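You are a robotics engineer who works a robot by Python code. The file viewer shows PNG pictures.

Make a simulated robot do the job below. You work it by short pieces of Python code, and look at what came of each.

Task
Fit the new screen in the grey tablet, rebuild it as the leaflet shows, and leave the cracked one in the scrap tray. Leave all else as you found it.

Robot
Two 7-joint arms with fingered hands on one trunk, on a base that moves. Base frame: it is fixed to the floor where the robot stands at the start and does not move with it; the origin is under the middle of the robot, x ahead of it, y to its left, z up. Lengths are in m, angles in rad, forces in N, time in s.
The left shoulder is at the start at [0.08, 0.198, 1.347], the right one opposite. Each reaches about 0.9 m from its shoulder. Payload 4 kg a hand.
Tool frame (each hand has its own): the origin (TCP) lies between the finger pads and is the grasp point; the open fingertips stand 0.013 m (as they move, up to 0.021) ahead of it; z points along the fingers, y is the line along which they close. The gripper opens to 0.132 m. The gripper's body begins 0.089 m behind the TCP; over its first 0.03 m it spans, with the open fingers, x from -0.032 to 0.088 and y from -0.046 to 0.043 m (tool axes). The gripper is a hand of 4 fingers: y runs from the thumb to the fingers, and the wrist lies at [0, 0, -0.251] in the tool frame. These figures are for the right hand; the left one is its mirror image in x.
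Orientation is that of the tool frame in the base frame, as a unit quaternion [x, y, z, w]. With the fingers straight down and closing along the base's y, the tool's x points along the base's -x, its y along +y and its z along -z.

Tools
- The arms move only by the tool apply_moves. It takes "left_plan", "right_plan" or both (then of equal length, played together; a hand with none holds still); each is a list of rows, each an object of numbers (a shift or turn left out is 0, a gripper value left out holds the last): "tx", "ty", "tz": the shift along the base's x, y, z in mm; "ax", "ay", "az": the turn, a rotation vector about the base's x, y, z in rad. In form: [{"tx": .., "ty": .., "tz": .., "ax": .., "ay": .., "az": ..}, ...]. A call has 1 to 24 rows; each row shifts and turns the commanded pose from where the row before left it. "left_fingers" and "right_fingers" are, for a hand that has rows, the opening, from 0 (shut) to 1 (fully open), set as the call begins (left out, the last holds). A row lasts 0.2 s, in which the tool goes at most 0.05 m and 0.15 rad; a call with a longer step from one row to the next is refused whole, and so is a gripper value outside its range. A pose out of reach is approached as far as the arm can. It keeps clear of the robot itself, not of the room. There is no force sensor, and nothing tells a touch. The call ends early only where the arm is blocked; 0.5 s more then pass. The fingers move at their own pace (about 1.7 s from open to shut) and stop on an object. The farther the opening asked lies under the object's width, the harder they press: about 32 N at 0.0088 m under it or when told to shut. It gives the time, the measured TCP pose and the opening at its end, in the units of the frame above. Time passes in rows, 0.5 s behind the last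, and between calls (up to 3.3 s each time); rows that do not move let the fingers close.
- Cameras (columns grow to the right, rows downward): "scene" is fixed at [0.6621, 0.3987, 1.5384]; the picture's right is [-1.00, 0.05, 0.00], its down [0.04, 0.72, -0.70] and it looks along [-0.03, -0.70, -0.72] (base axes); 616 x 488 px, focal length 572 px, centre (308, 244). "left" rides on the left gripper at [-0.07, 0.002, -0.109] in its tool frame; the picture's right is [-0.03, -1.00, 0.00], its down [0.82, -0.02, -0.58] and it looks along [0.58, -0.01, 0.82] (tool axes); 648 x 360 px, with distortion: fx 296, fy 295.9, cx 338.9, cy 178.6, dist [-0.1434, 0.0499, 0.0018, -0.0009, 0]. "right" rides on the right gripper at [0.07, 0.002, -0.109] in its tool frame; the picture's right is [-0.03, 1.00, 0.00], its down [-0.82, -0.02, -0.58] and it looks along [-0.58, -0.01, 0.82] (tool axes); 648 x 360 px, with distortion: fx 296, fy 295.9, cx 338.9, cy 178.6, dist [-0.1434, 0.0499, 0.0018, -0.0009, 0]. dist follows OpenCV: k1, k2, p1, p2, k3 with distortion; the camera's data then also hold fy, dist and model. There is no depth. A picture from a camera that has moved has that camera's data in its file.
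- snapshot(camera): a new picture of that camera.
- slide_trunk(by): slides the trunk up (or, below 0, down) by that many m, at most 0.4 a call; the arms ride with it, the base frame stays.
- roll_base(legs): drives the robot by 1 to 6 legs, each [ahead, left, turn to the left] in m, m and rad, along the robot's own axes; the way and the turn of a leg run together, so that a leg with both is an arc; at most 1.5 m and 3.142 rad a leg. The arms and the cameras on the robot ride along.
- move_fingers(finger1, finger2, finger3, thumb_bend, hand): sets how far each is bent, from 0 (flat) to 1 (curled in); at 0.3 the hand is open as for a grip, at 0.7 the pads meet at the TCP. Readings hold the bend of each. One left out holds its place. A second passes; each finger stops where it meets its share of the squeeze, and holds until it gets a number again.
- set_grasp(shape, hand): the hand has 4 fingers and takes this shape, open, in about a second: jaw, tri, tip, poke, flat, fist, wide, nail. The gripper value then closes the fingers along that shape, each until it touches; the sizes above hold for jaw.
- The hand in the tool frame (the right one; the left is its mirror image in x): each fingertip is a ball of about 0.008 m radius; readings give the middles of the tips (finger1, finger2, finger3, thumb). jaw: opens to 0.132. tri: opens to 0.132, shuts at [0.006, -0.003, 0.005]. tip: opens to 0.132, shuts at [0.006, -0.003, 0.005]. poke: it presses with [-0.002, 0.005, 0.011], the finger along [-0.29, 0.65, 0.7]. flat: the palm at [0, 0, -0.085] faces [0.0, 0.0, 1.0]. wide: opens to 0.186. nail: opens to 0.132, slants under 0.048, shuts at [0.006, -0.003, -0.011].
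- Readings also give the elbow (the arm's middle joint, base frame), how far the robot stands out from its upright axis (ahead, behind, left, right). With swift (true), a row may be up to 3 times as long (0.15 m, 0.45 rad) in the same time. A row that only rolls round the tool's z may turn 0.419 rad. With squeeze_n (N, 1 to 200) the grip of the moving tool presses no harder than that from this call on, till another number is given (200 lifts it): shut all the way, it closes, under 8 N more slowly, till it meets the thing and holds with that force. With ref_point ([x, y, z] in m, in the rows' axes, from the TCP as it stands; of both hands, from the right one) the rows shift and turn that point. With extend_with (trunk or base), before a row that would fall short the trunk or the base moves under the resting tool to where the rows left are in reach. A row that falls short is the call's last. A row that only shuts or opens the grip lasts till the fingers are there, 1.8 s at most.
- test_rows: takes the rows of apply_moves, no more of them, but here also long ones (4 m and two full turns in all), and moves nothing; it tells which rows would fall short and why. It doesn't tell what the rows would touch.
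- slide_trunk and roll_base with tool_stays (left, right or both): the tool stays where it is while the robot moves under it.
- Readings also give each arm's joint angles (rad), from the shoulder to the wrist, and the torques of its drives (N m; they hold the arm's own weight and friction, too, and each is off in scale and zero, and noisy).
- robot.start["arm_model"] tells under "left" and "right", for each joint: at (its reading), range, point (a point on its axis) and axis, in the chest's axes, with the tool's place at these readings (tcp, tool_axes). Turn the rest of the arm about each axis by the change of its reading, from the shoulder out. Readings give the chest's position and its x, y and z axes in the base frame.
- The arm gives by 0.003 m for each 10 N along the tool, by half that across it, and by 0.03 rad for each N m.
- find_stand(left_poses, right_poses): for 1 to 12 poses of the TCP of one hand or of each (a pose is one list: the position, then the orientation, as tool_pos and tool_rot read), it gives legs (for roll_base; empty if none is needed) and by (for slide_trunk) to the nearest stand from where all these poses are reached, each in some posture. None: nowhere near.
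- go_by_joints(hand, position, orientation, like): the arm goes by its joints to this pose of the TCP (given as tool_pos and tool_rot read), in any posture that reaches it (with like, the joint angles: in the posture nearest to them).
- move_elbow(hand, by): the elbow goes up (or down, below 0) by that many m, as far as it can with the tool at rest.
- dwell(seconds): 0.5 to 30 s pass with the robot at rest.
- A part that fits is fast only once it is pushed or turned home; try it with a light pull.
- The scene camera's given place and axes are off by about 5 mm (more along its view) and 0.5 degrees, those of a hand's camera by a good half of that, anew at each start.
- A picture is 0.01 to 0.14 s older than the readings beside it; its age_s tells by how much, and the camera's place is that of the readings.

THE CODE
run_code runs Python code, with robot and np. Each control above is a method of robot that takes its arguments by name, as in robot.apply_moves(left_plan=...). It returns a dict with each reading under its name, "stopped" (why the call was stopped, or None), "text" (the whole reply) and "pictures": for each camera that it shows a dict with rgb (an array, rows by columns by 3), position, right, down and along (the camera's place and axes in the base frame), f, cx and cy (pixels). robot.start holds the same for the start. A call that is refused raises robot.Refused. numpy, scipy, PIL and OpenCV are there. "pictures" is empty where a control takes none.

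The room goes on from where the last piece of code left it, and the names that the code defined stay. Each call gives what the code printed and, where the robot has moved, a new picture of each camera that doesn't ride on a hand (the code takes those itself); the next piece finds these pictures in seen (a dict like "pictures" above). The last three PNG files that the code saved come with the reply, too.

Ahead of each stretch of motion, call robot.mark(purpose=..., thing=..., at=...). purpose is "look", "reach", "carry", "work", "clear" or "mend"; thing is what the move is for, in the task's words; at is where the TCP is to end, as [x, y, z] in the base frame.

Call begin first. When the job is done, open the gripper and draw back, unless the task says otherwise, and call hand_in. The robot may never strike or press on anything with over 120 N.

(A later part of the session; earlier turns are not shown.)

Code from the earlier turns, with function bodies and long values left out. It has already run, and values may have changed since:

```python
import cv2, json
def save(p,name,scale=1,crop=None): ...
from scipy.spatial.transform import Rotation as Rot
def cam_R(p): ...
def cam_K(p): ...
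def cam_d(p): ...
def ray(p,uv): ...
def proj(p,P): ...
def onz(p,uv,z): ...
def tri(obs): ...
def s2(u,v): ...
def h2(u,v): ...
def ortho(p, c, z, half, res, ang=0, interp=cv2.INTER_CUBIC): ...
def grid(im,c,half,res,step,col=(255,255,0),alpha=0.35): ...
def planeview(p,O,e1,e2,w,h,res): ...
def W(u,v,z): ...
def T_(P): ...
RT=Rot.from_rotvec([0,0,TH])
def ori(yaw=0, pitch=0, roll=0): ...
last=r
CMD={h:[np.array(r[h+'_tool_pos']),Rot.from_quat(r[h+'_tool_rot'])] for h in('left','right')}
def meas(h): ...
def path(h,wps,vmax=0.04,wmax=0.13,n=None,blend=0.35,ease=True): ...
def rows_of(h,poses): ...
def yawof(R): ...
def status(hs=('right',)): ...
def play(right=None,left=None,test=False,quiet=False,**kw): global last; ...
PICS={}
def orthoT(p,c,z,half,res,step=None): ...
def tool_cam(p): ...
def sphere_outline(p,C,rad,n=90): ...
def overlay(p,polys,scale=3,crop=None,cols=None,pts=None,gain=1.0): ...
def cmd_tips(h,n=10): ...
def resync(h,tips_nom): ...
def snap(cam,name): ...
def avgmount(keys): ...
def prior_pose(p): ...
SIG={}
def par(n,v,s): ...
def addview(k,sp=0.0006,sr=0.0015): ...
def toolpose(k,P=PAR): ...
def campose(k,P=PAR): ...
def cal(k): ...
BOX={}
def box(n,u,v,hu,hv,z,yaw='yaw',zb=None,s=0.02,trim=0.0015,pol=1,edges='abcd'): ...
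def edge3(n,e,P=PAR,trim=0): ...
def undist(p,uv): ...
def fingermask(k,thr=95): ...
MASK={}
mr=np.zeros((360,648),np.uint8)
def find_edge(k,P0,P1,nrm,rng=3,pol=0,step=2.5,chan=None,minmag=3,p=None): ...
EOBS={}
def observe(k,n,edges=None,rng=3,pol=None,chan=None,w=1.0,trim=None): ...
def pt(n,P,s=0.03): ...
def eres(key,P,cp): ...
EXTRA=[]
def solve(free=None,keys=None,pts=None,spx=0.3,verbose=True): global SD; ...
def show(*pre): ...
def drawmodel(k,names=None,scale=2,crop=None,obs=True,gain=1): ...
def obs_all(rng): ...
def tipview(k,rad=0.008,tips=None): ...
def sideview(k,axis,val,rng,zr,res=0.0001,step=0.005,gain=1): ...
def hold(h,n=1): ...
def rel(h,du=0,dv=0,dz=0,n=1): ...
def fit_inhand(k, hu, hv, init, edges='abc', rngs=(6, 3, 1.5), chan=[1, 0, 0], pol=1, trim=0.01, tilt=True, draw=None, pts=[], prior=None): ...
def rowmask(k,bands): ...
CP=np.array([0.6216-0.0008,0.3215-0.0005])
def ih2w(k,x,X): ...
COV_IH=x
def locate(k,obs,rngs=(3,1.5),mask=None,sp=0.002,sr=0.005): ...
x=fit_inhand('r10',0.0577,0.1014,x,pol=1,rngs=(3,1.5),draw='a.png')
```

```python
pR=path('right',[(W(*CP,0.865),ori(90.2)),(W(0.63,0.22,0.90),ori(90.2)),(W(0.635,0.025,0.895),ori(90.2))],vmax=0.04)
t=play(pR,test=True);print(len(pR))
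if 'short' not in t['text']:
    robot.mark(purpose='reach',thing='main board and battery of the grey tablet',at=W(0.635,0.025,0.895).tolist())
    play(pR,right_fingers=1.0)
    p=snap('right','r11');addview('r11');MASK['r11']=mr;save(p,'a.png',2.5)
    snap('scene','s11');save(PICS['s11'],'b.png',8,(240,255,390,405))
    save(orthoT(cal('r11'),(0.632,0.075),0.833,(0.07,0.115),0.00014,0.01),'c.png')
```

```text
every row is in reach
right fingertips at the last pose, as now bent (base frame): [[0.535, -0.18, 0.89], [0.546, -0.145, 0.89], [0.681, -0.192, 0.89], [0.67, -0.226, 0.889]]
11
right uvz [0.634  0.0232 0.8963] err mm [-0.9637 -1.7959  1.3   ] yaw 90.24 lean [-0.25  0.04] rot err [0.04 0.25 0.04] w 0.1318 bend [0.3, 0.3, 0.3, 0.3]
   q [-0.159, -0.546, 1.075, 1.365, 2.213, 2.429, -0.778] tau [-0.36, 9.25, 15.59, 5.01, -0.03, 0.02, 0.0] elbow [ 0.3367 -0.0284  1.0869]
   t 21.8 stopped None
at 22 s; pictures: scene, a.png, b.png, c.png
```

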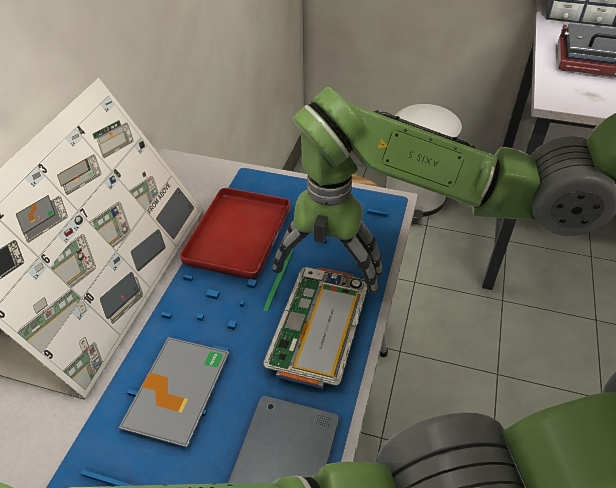

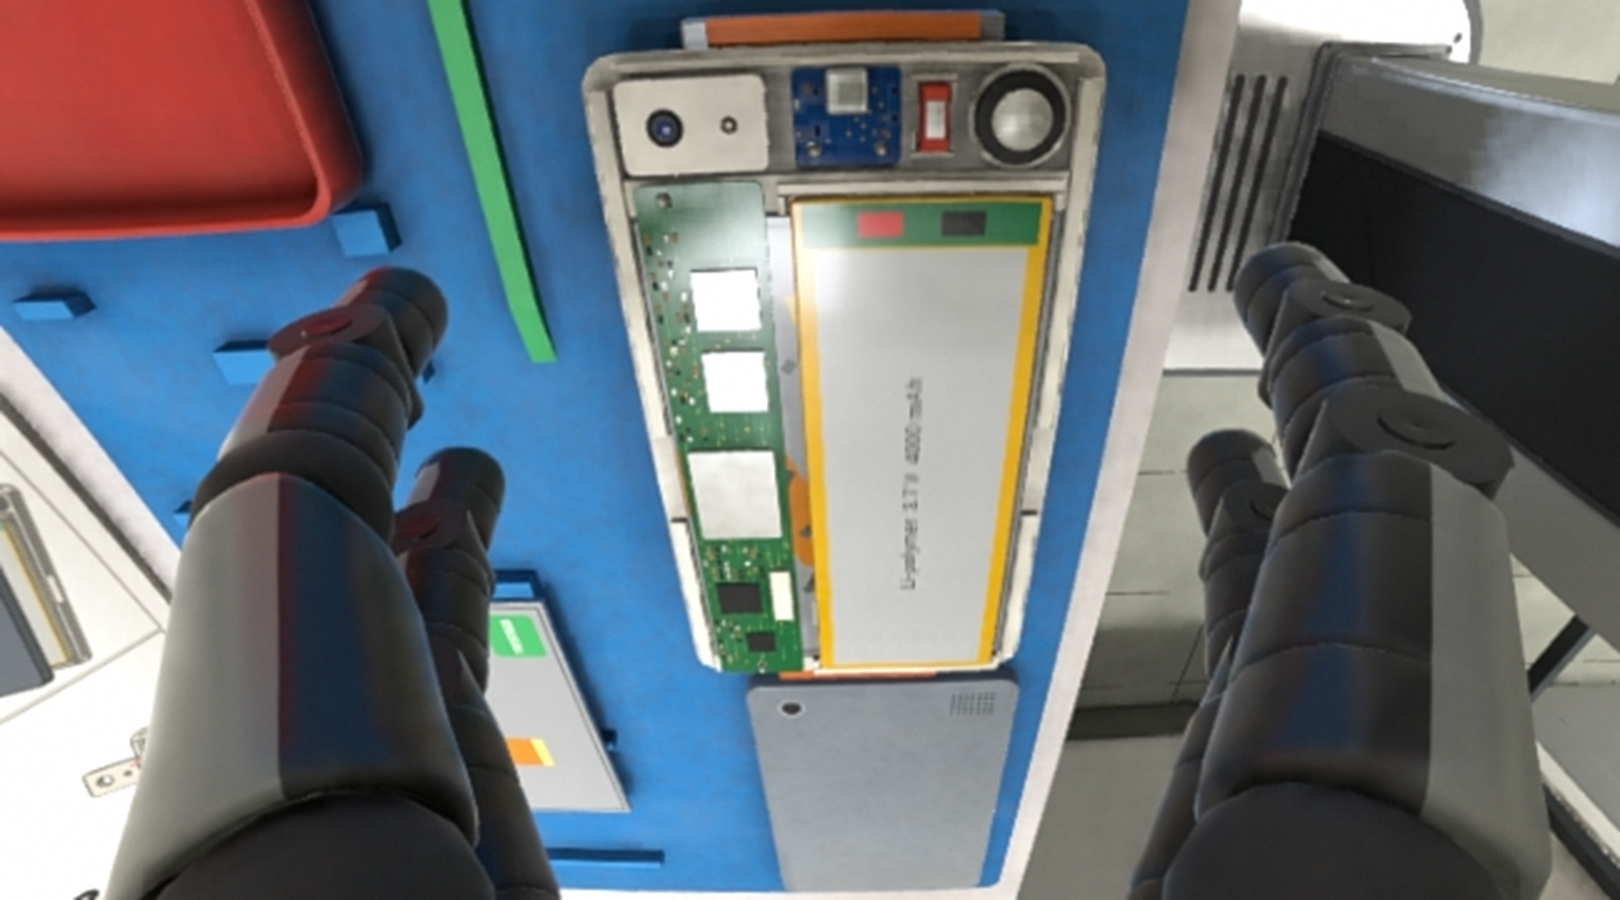

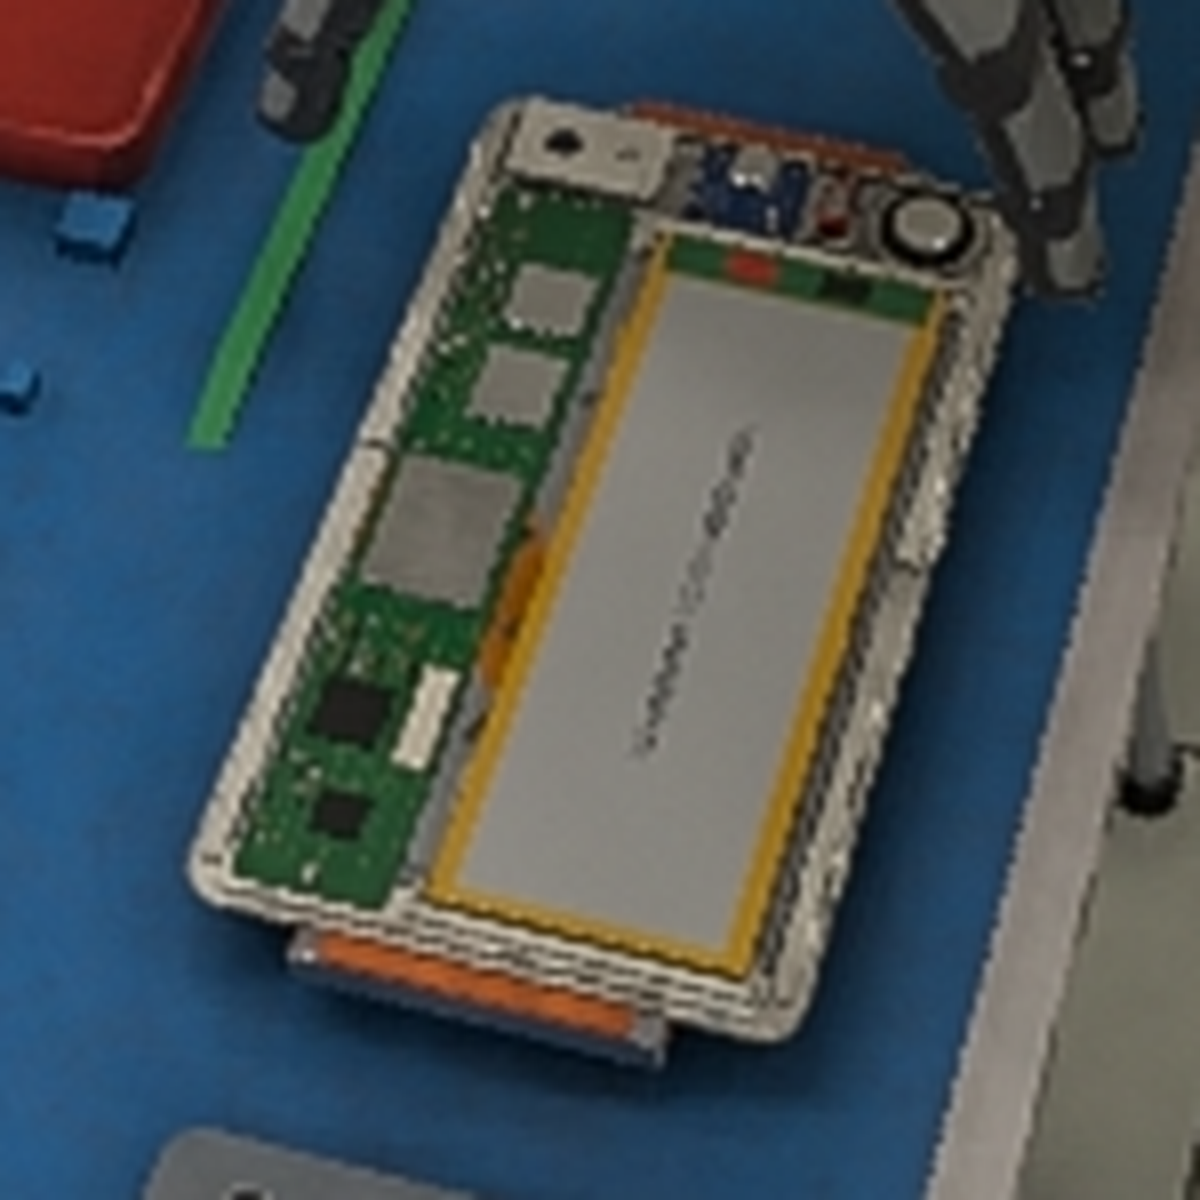

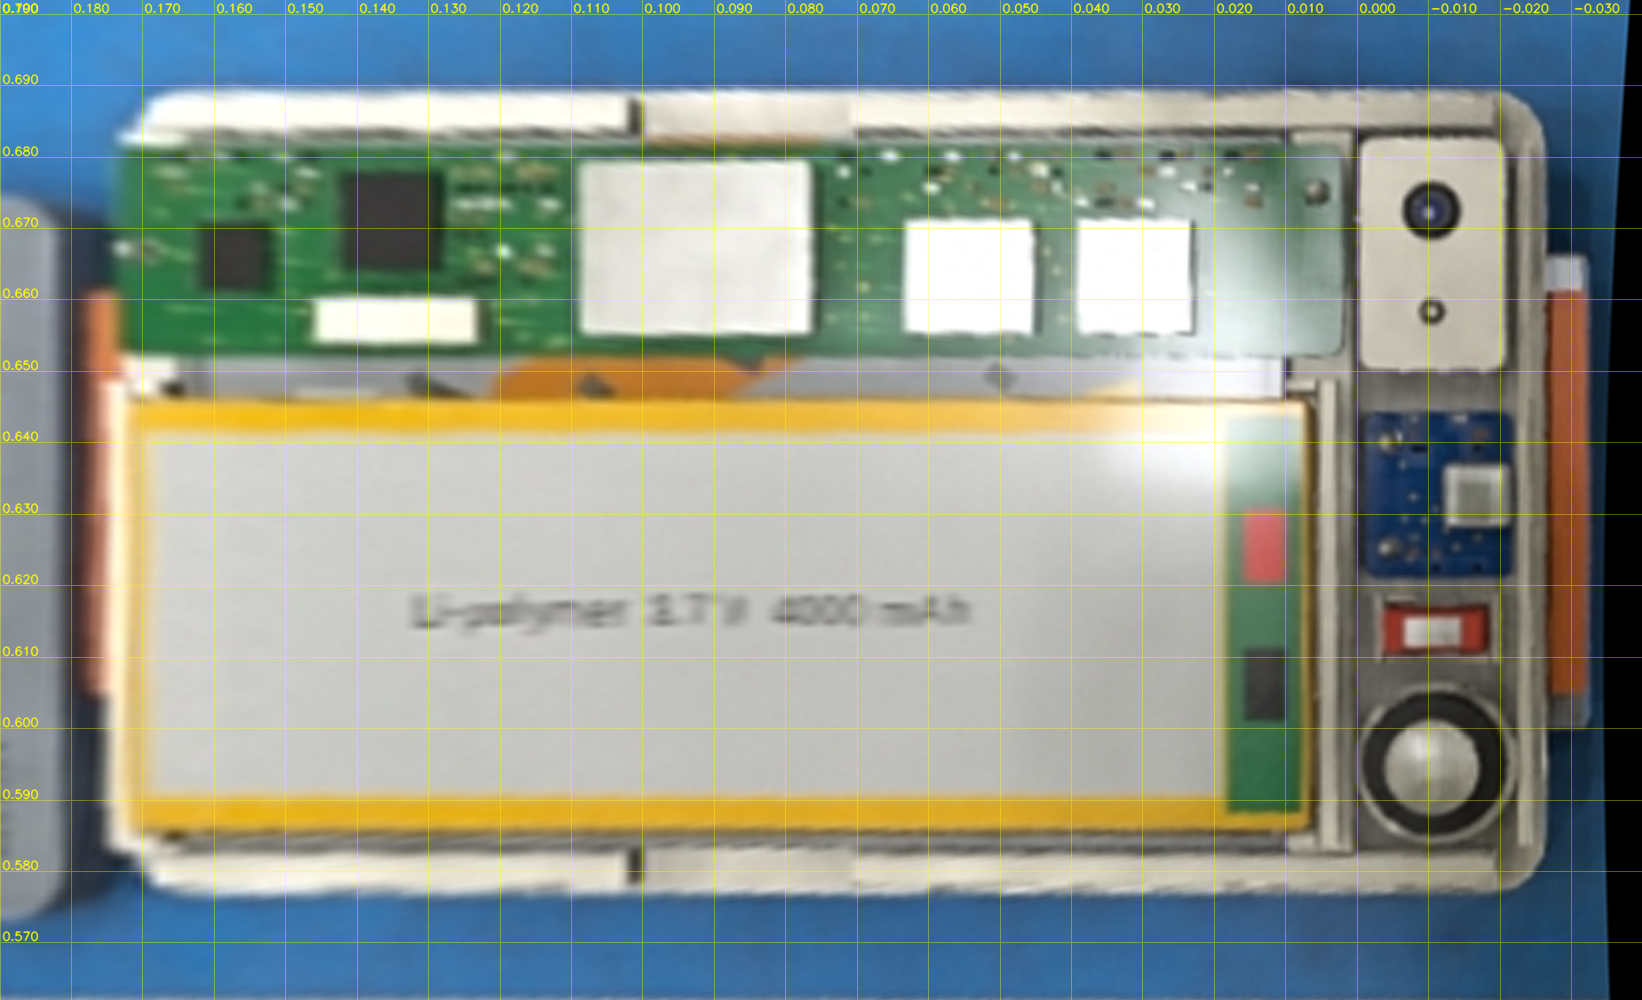

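```python
MASK['s11']=np.zeros((488,616),np.uint8)
box('cvp',0.6216,0.3143,0.0577,0.1014,0.811,yaw=0.005,trim=0.01);BOX['cvp']['chan']=[1,0,0]
EXTRA.append(lambda P:[(P['cvp_hu']-P['cov_hu'])/1e-4,(P['cvp_hv']-P['cov_hv'])/1e-4])
for rng in(3,1.5):
    observe('r11','cvp','abc',rng=rng);observe('s11','cvp','ad',rng=rng);observe('r10','cvp','abc',rng=rng)
    observe('r11','mat','c',rng=rng);observe('r10','mat','bc',rng=rng)
    for n in('k2','k3'): observe('r11',n,rng=rng,w=0.6)
    observe('r11','new','bc',rng=rng)
    if rng==3:
        MASK['r10']=cv2.dilate(mr,np.ones((5,21),np.uint8));observe('r10','mat','bc',rng=rng)
    solve()
show('m_right','v_r11','v_r10','yaw','zm','zr','cov_','cvp_')
save(drawmodel('r11',['cvp','mat','k2','k3','new']),'a.png')
save(orthoT(cal('s11'),(0.632,0.075),0.833,(0.07,0.115),0.00014,0.01),'b.png')
save(PICS['r11'],'c.png',7,(225,0,455,150))
```

```text
cost 54.18314163061916 n 2609
cost 54.23455701648441 n 2607
m_right 0=-3.2(0.5) 1=0.9(0.6) 2=3.3(1.5) 3=2.2(0.9) 4=2.6(1.2) 5=2.4(1.4)
v_r11 _0=-0.6(0.4) _1=-0.3(0.4) _2=0.7(0.3) _3=1.0(1.0) _4=-0.3(1.1) _5=0.3(0.8)
v_r10 _0=-0.3(0.4) _1=0.1(0.5) _2=-0.0(0.4) _3=-0.0(1.2) _4=-0.1(1.2) _5=0.5(1.1)
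yaw =0.9(1.6)
zm =802.4(1.7)
zr =810.0(1.7)
cov_ u=632.4(0.5) v=76.1(0.5) hu=57.6(0.2) hv=101.4(0.4) z=837.2(1.7)
cvp_ u=621.2(0.7) v=314.4(0.7) hu=57.7(0.2) hv=101.4(0.4) z=811.4(1.8) yaw=7.0(2.1)
at 22 s; pictures: a.png, b.png, c.png
```

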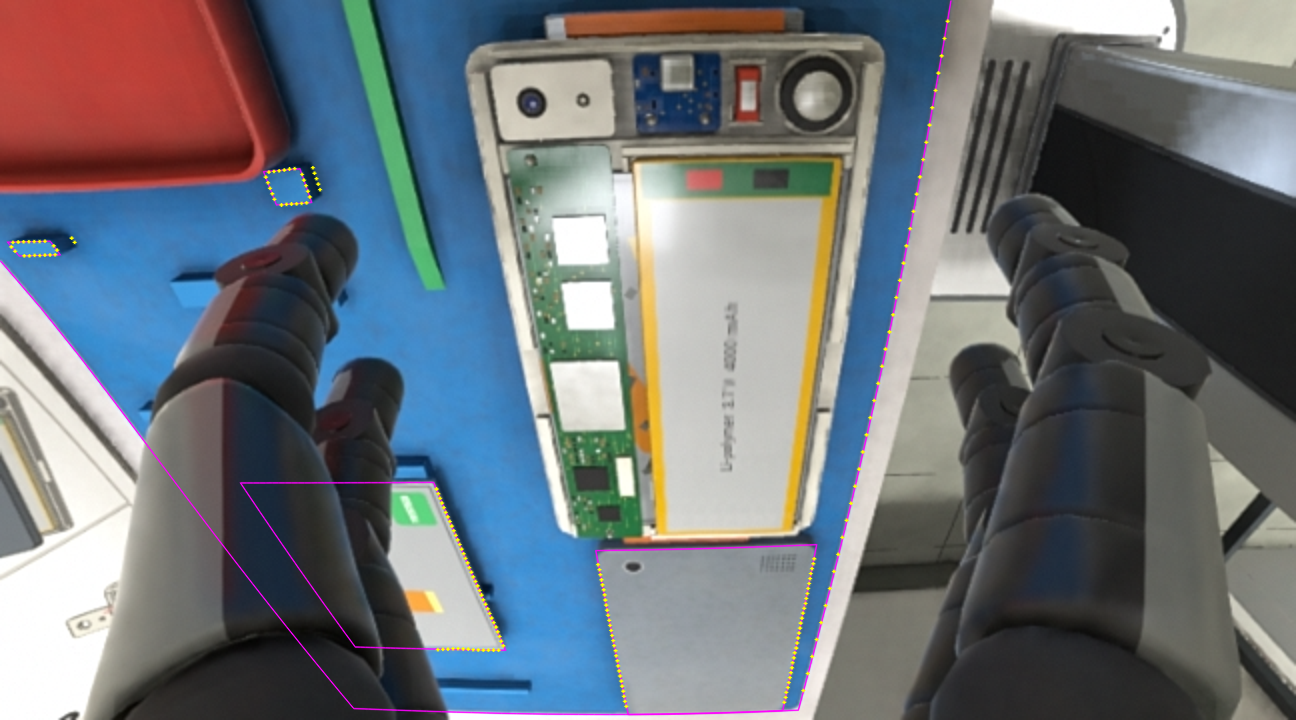

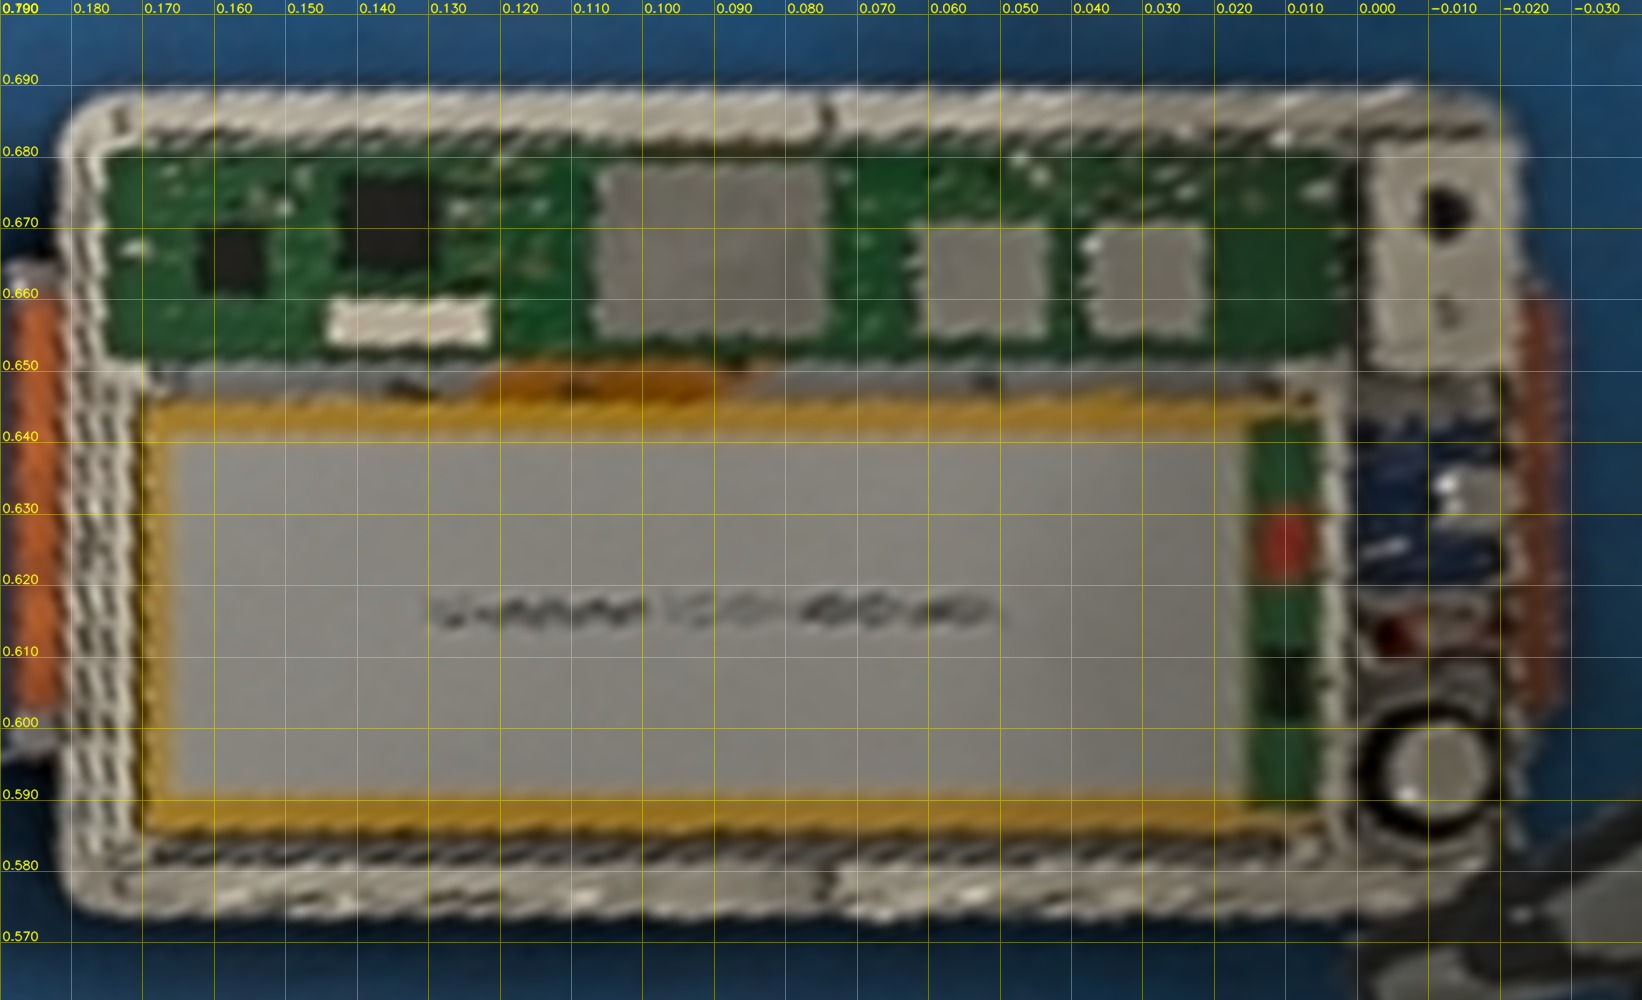

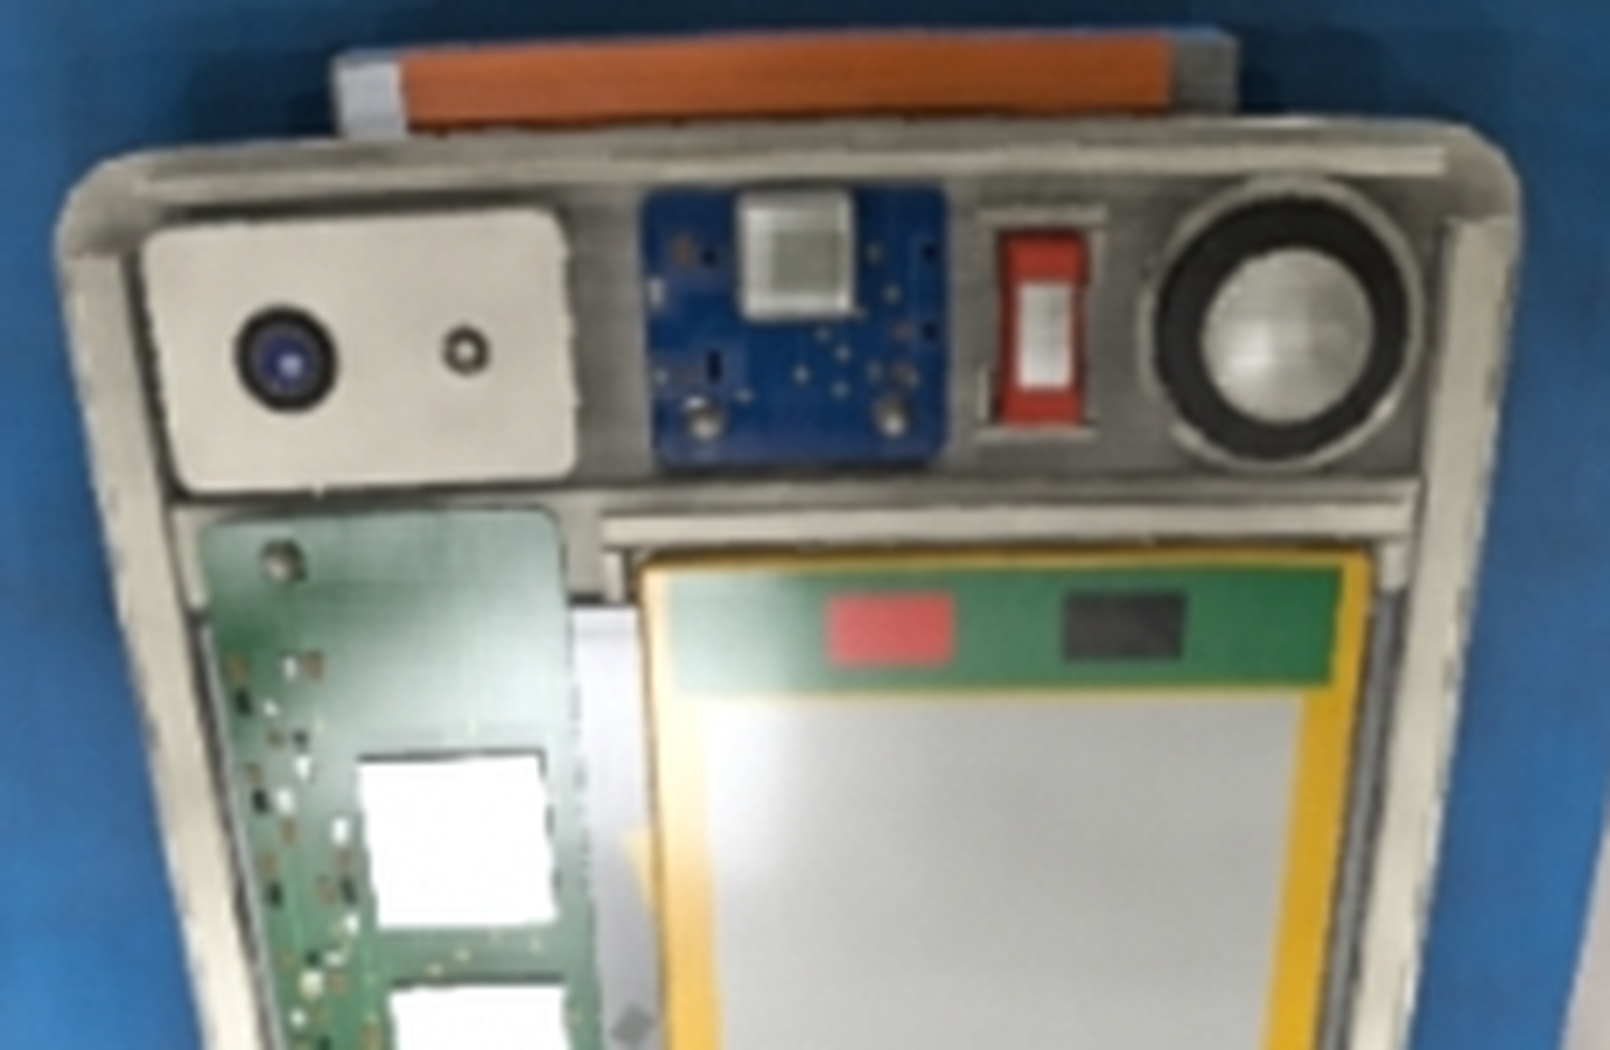

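```python
robot.mark(purpose='reach',thing='battery of the grey tablet',at=W(0.616,0.088,0.845).tolist())
last=robot.set_grasp(shape='nail',hand='right');status();print(last['right_fingertips'])
p=snap('right','r12');save(p,'a.png',2)
pR=path('right',[(W(0.616,0.080,0.875),ori(90.2))],vmax=0.02)
play(pR,right_fingers=0.54);print(last['right_fingertips'])
p=snap('right','r13');addview('r13');save(overlay(p,tipview('r13'),2,gain=1.3),'b.png')
snap('scene','s13');save(overlay(PICS['s13'],[],9,(255,240,385,360),gain=1.4),'c.png')
```

```text
right uvz [0.6338 0.0242 0.8964] err mm [-1.1981 -0.8186  1.4   ] yaw 90.24 lean [-0.07 -0.09] rot err [-0.09  0.07  0.04] w 0.1318 bend [0.3, 0.3, 0.3, 0.3]
   q [-0.162, -0.543, 1.077, 1.36, 2.21, 2.431, -0.778] tau [0.21, 8.9, 15.14, 4.8, 0.03, -0.06, 0.04] elbow [ 0.3369 -0.0273  1.0873]
   t 22.7 stopped None
[[0.0175, 0.0743, 0.0054], [-0.018, 0.0745, 0.0056], [-0.018, -0.0741, 0.0056], [0.0185, -0.074, 0.0048]]
right uvz [0.6154 0.0782 0.8756] err mm [-0.5986 -1.7632  0.6   ] yaw 90.24 lean [-0.13 -0.19] rot err [-0.19  0.13  0.04] w 0.0819 bend [0.47, 0.47, 0.48, 0.43]
   q [-0.342, -0.513, 0.963, 1.429, 2.227, 2.403, -0.578] tau [0.81, 8.19, 15.12, 5.25, 0.13, -0.04, 0.02] elbow [ 0.3313 -0.0179  1.068 ]
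   t 23.9 stopped None
[[0.0184, 0.0452, 0.0051], [-0.0173, 0.0456, 0.0054], [-0.0176, -0.0445, 0.005], [0.0182, -0.0492, 0.0058]]
at 24 s; pictures: scene, a.png, b.png, c.png
```

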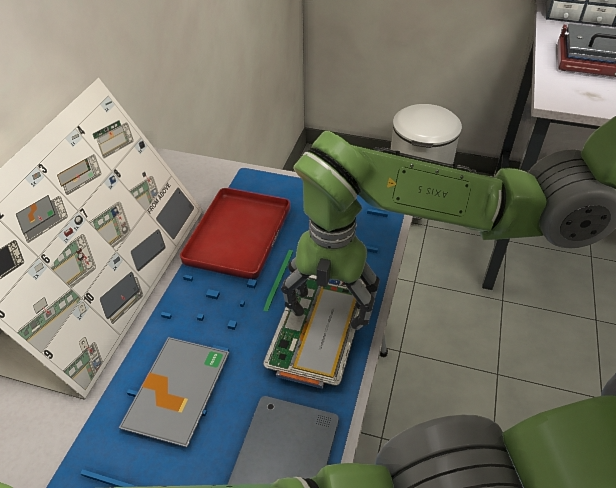

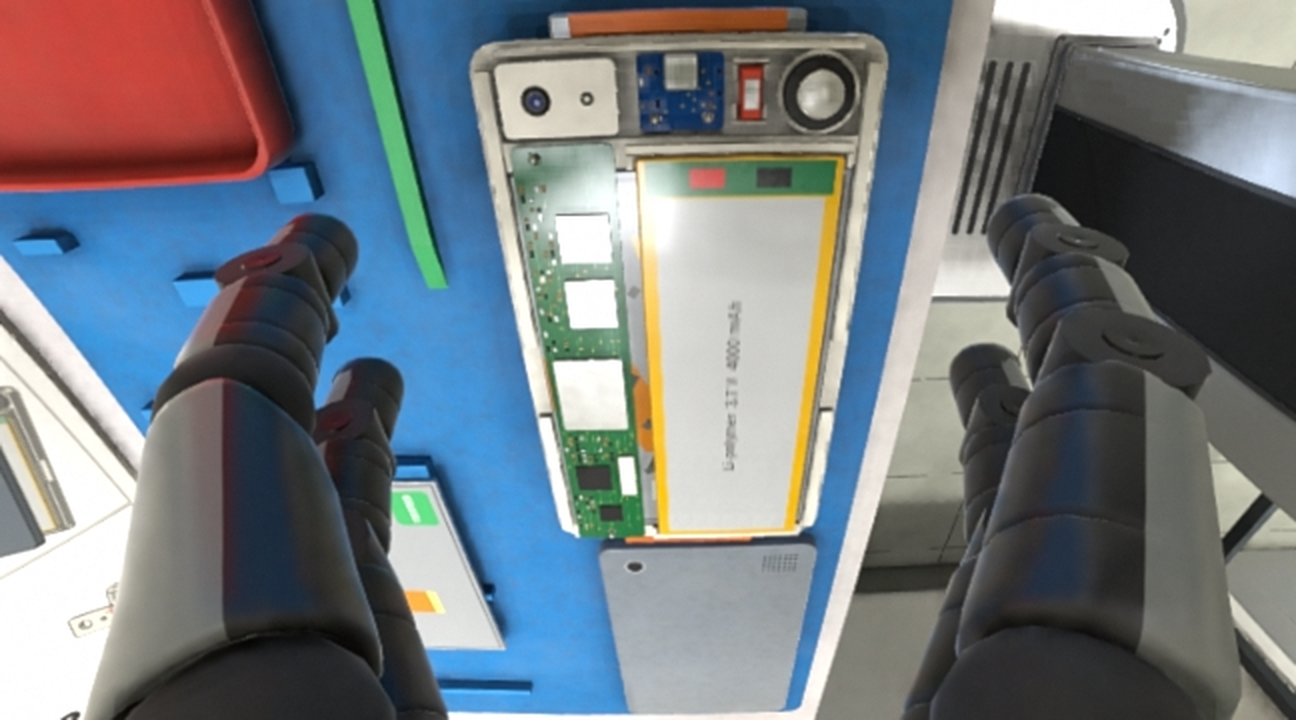

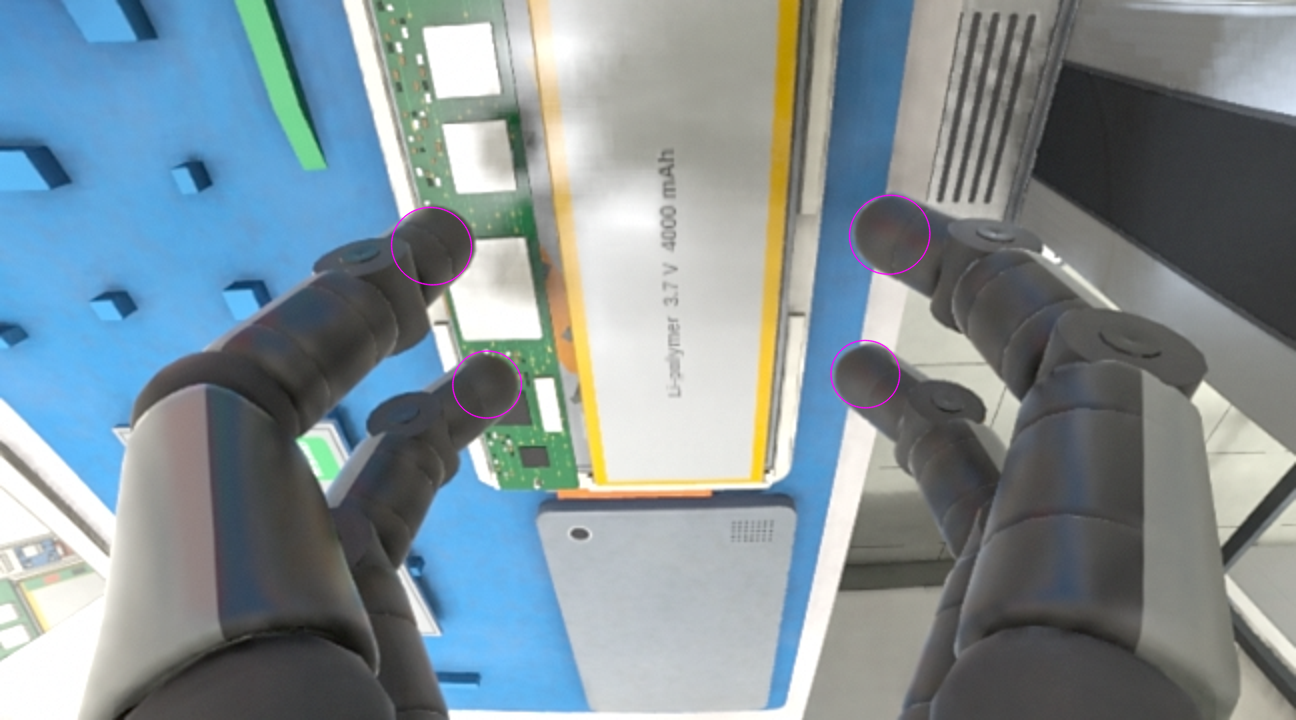

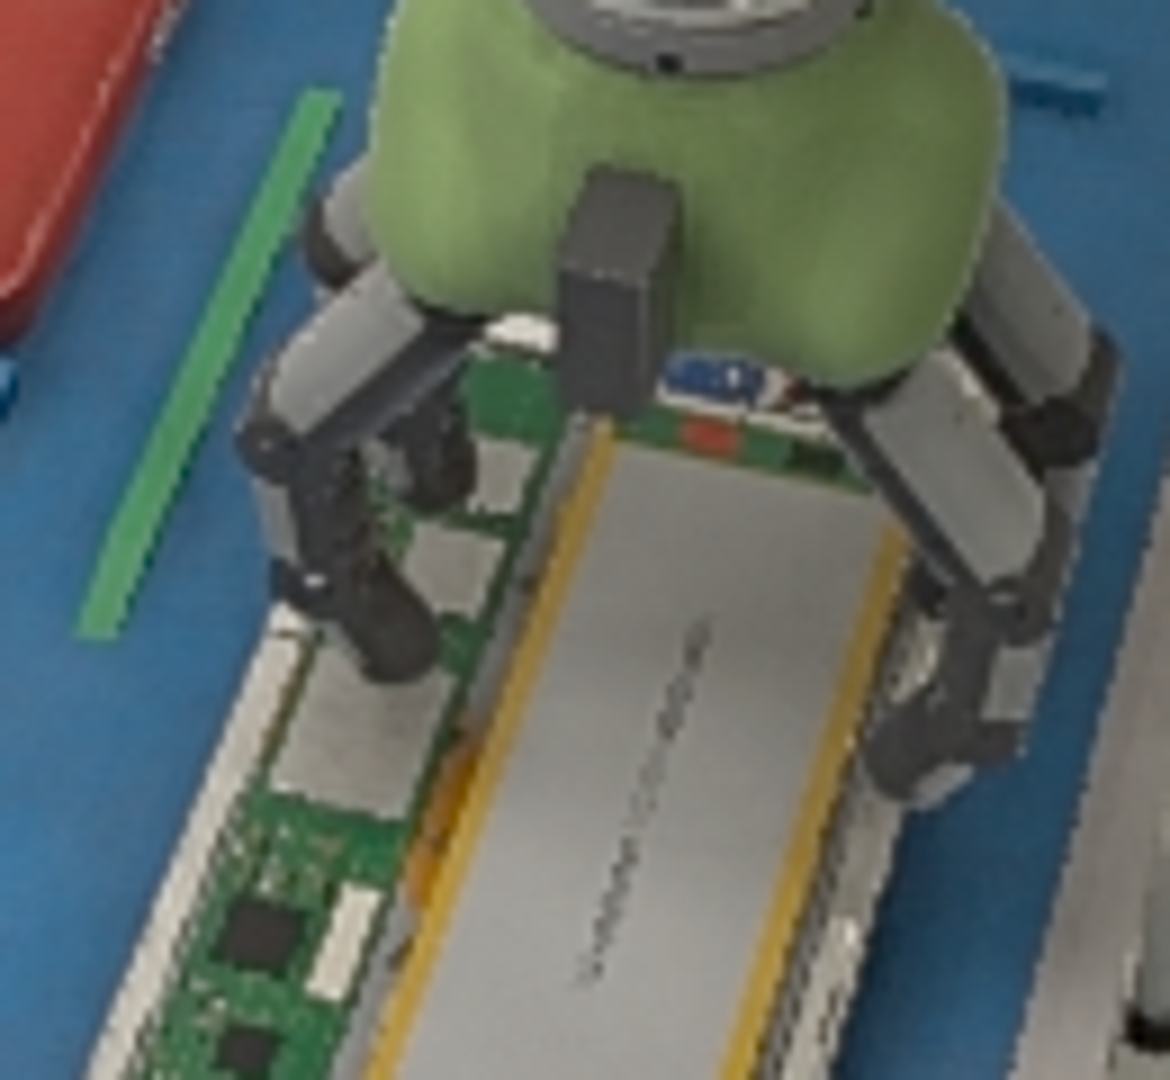

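```python
def tips_now(h='right'):
    t=robot.test_rows(**{h+'_plan':[dict(tx=0)]});a=np.array(t[h+' fingertips at the last pose, as now bent (base frame)'])
    a,_=cmd_tips(h,10);return CMD[h][1].inv().apply(a-CMD[h][0])
print(tips_now()*1000)
p=snap('right','r13b');snap('scene','s13b')
save(overlay(p,[],8,(150,85,330,225),gain=1.6),'a.png')
save(overlay(p,[],8,(370,85,550,225),gain=1.6),'b.png')
save(overlay(PICS['s13b'],[],14,(275,275,380,340),gain=1.6),'c.png')
```

```text
[[ 18.5444  41.3611   5.2   ]
 [-17.3704  42.411    5.2   ]
 [-17.4311 -40.6971   5.2   ]
 [ 18.5936 -46.6498   6.2   ]]
at 24 s; pictures: scene, a.png, b.png, c.png
```

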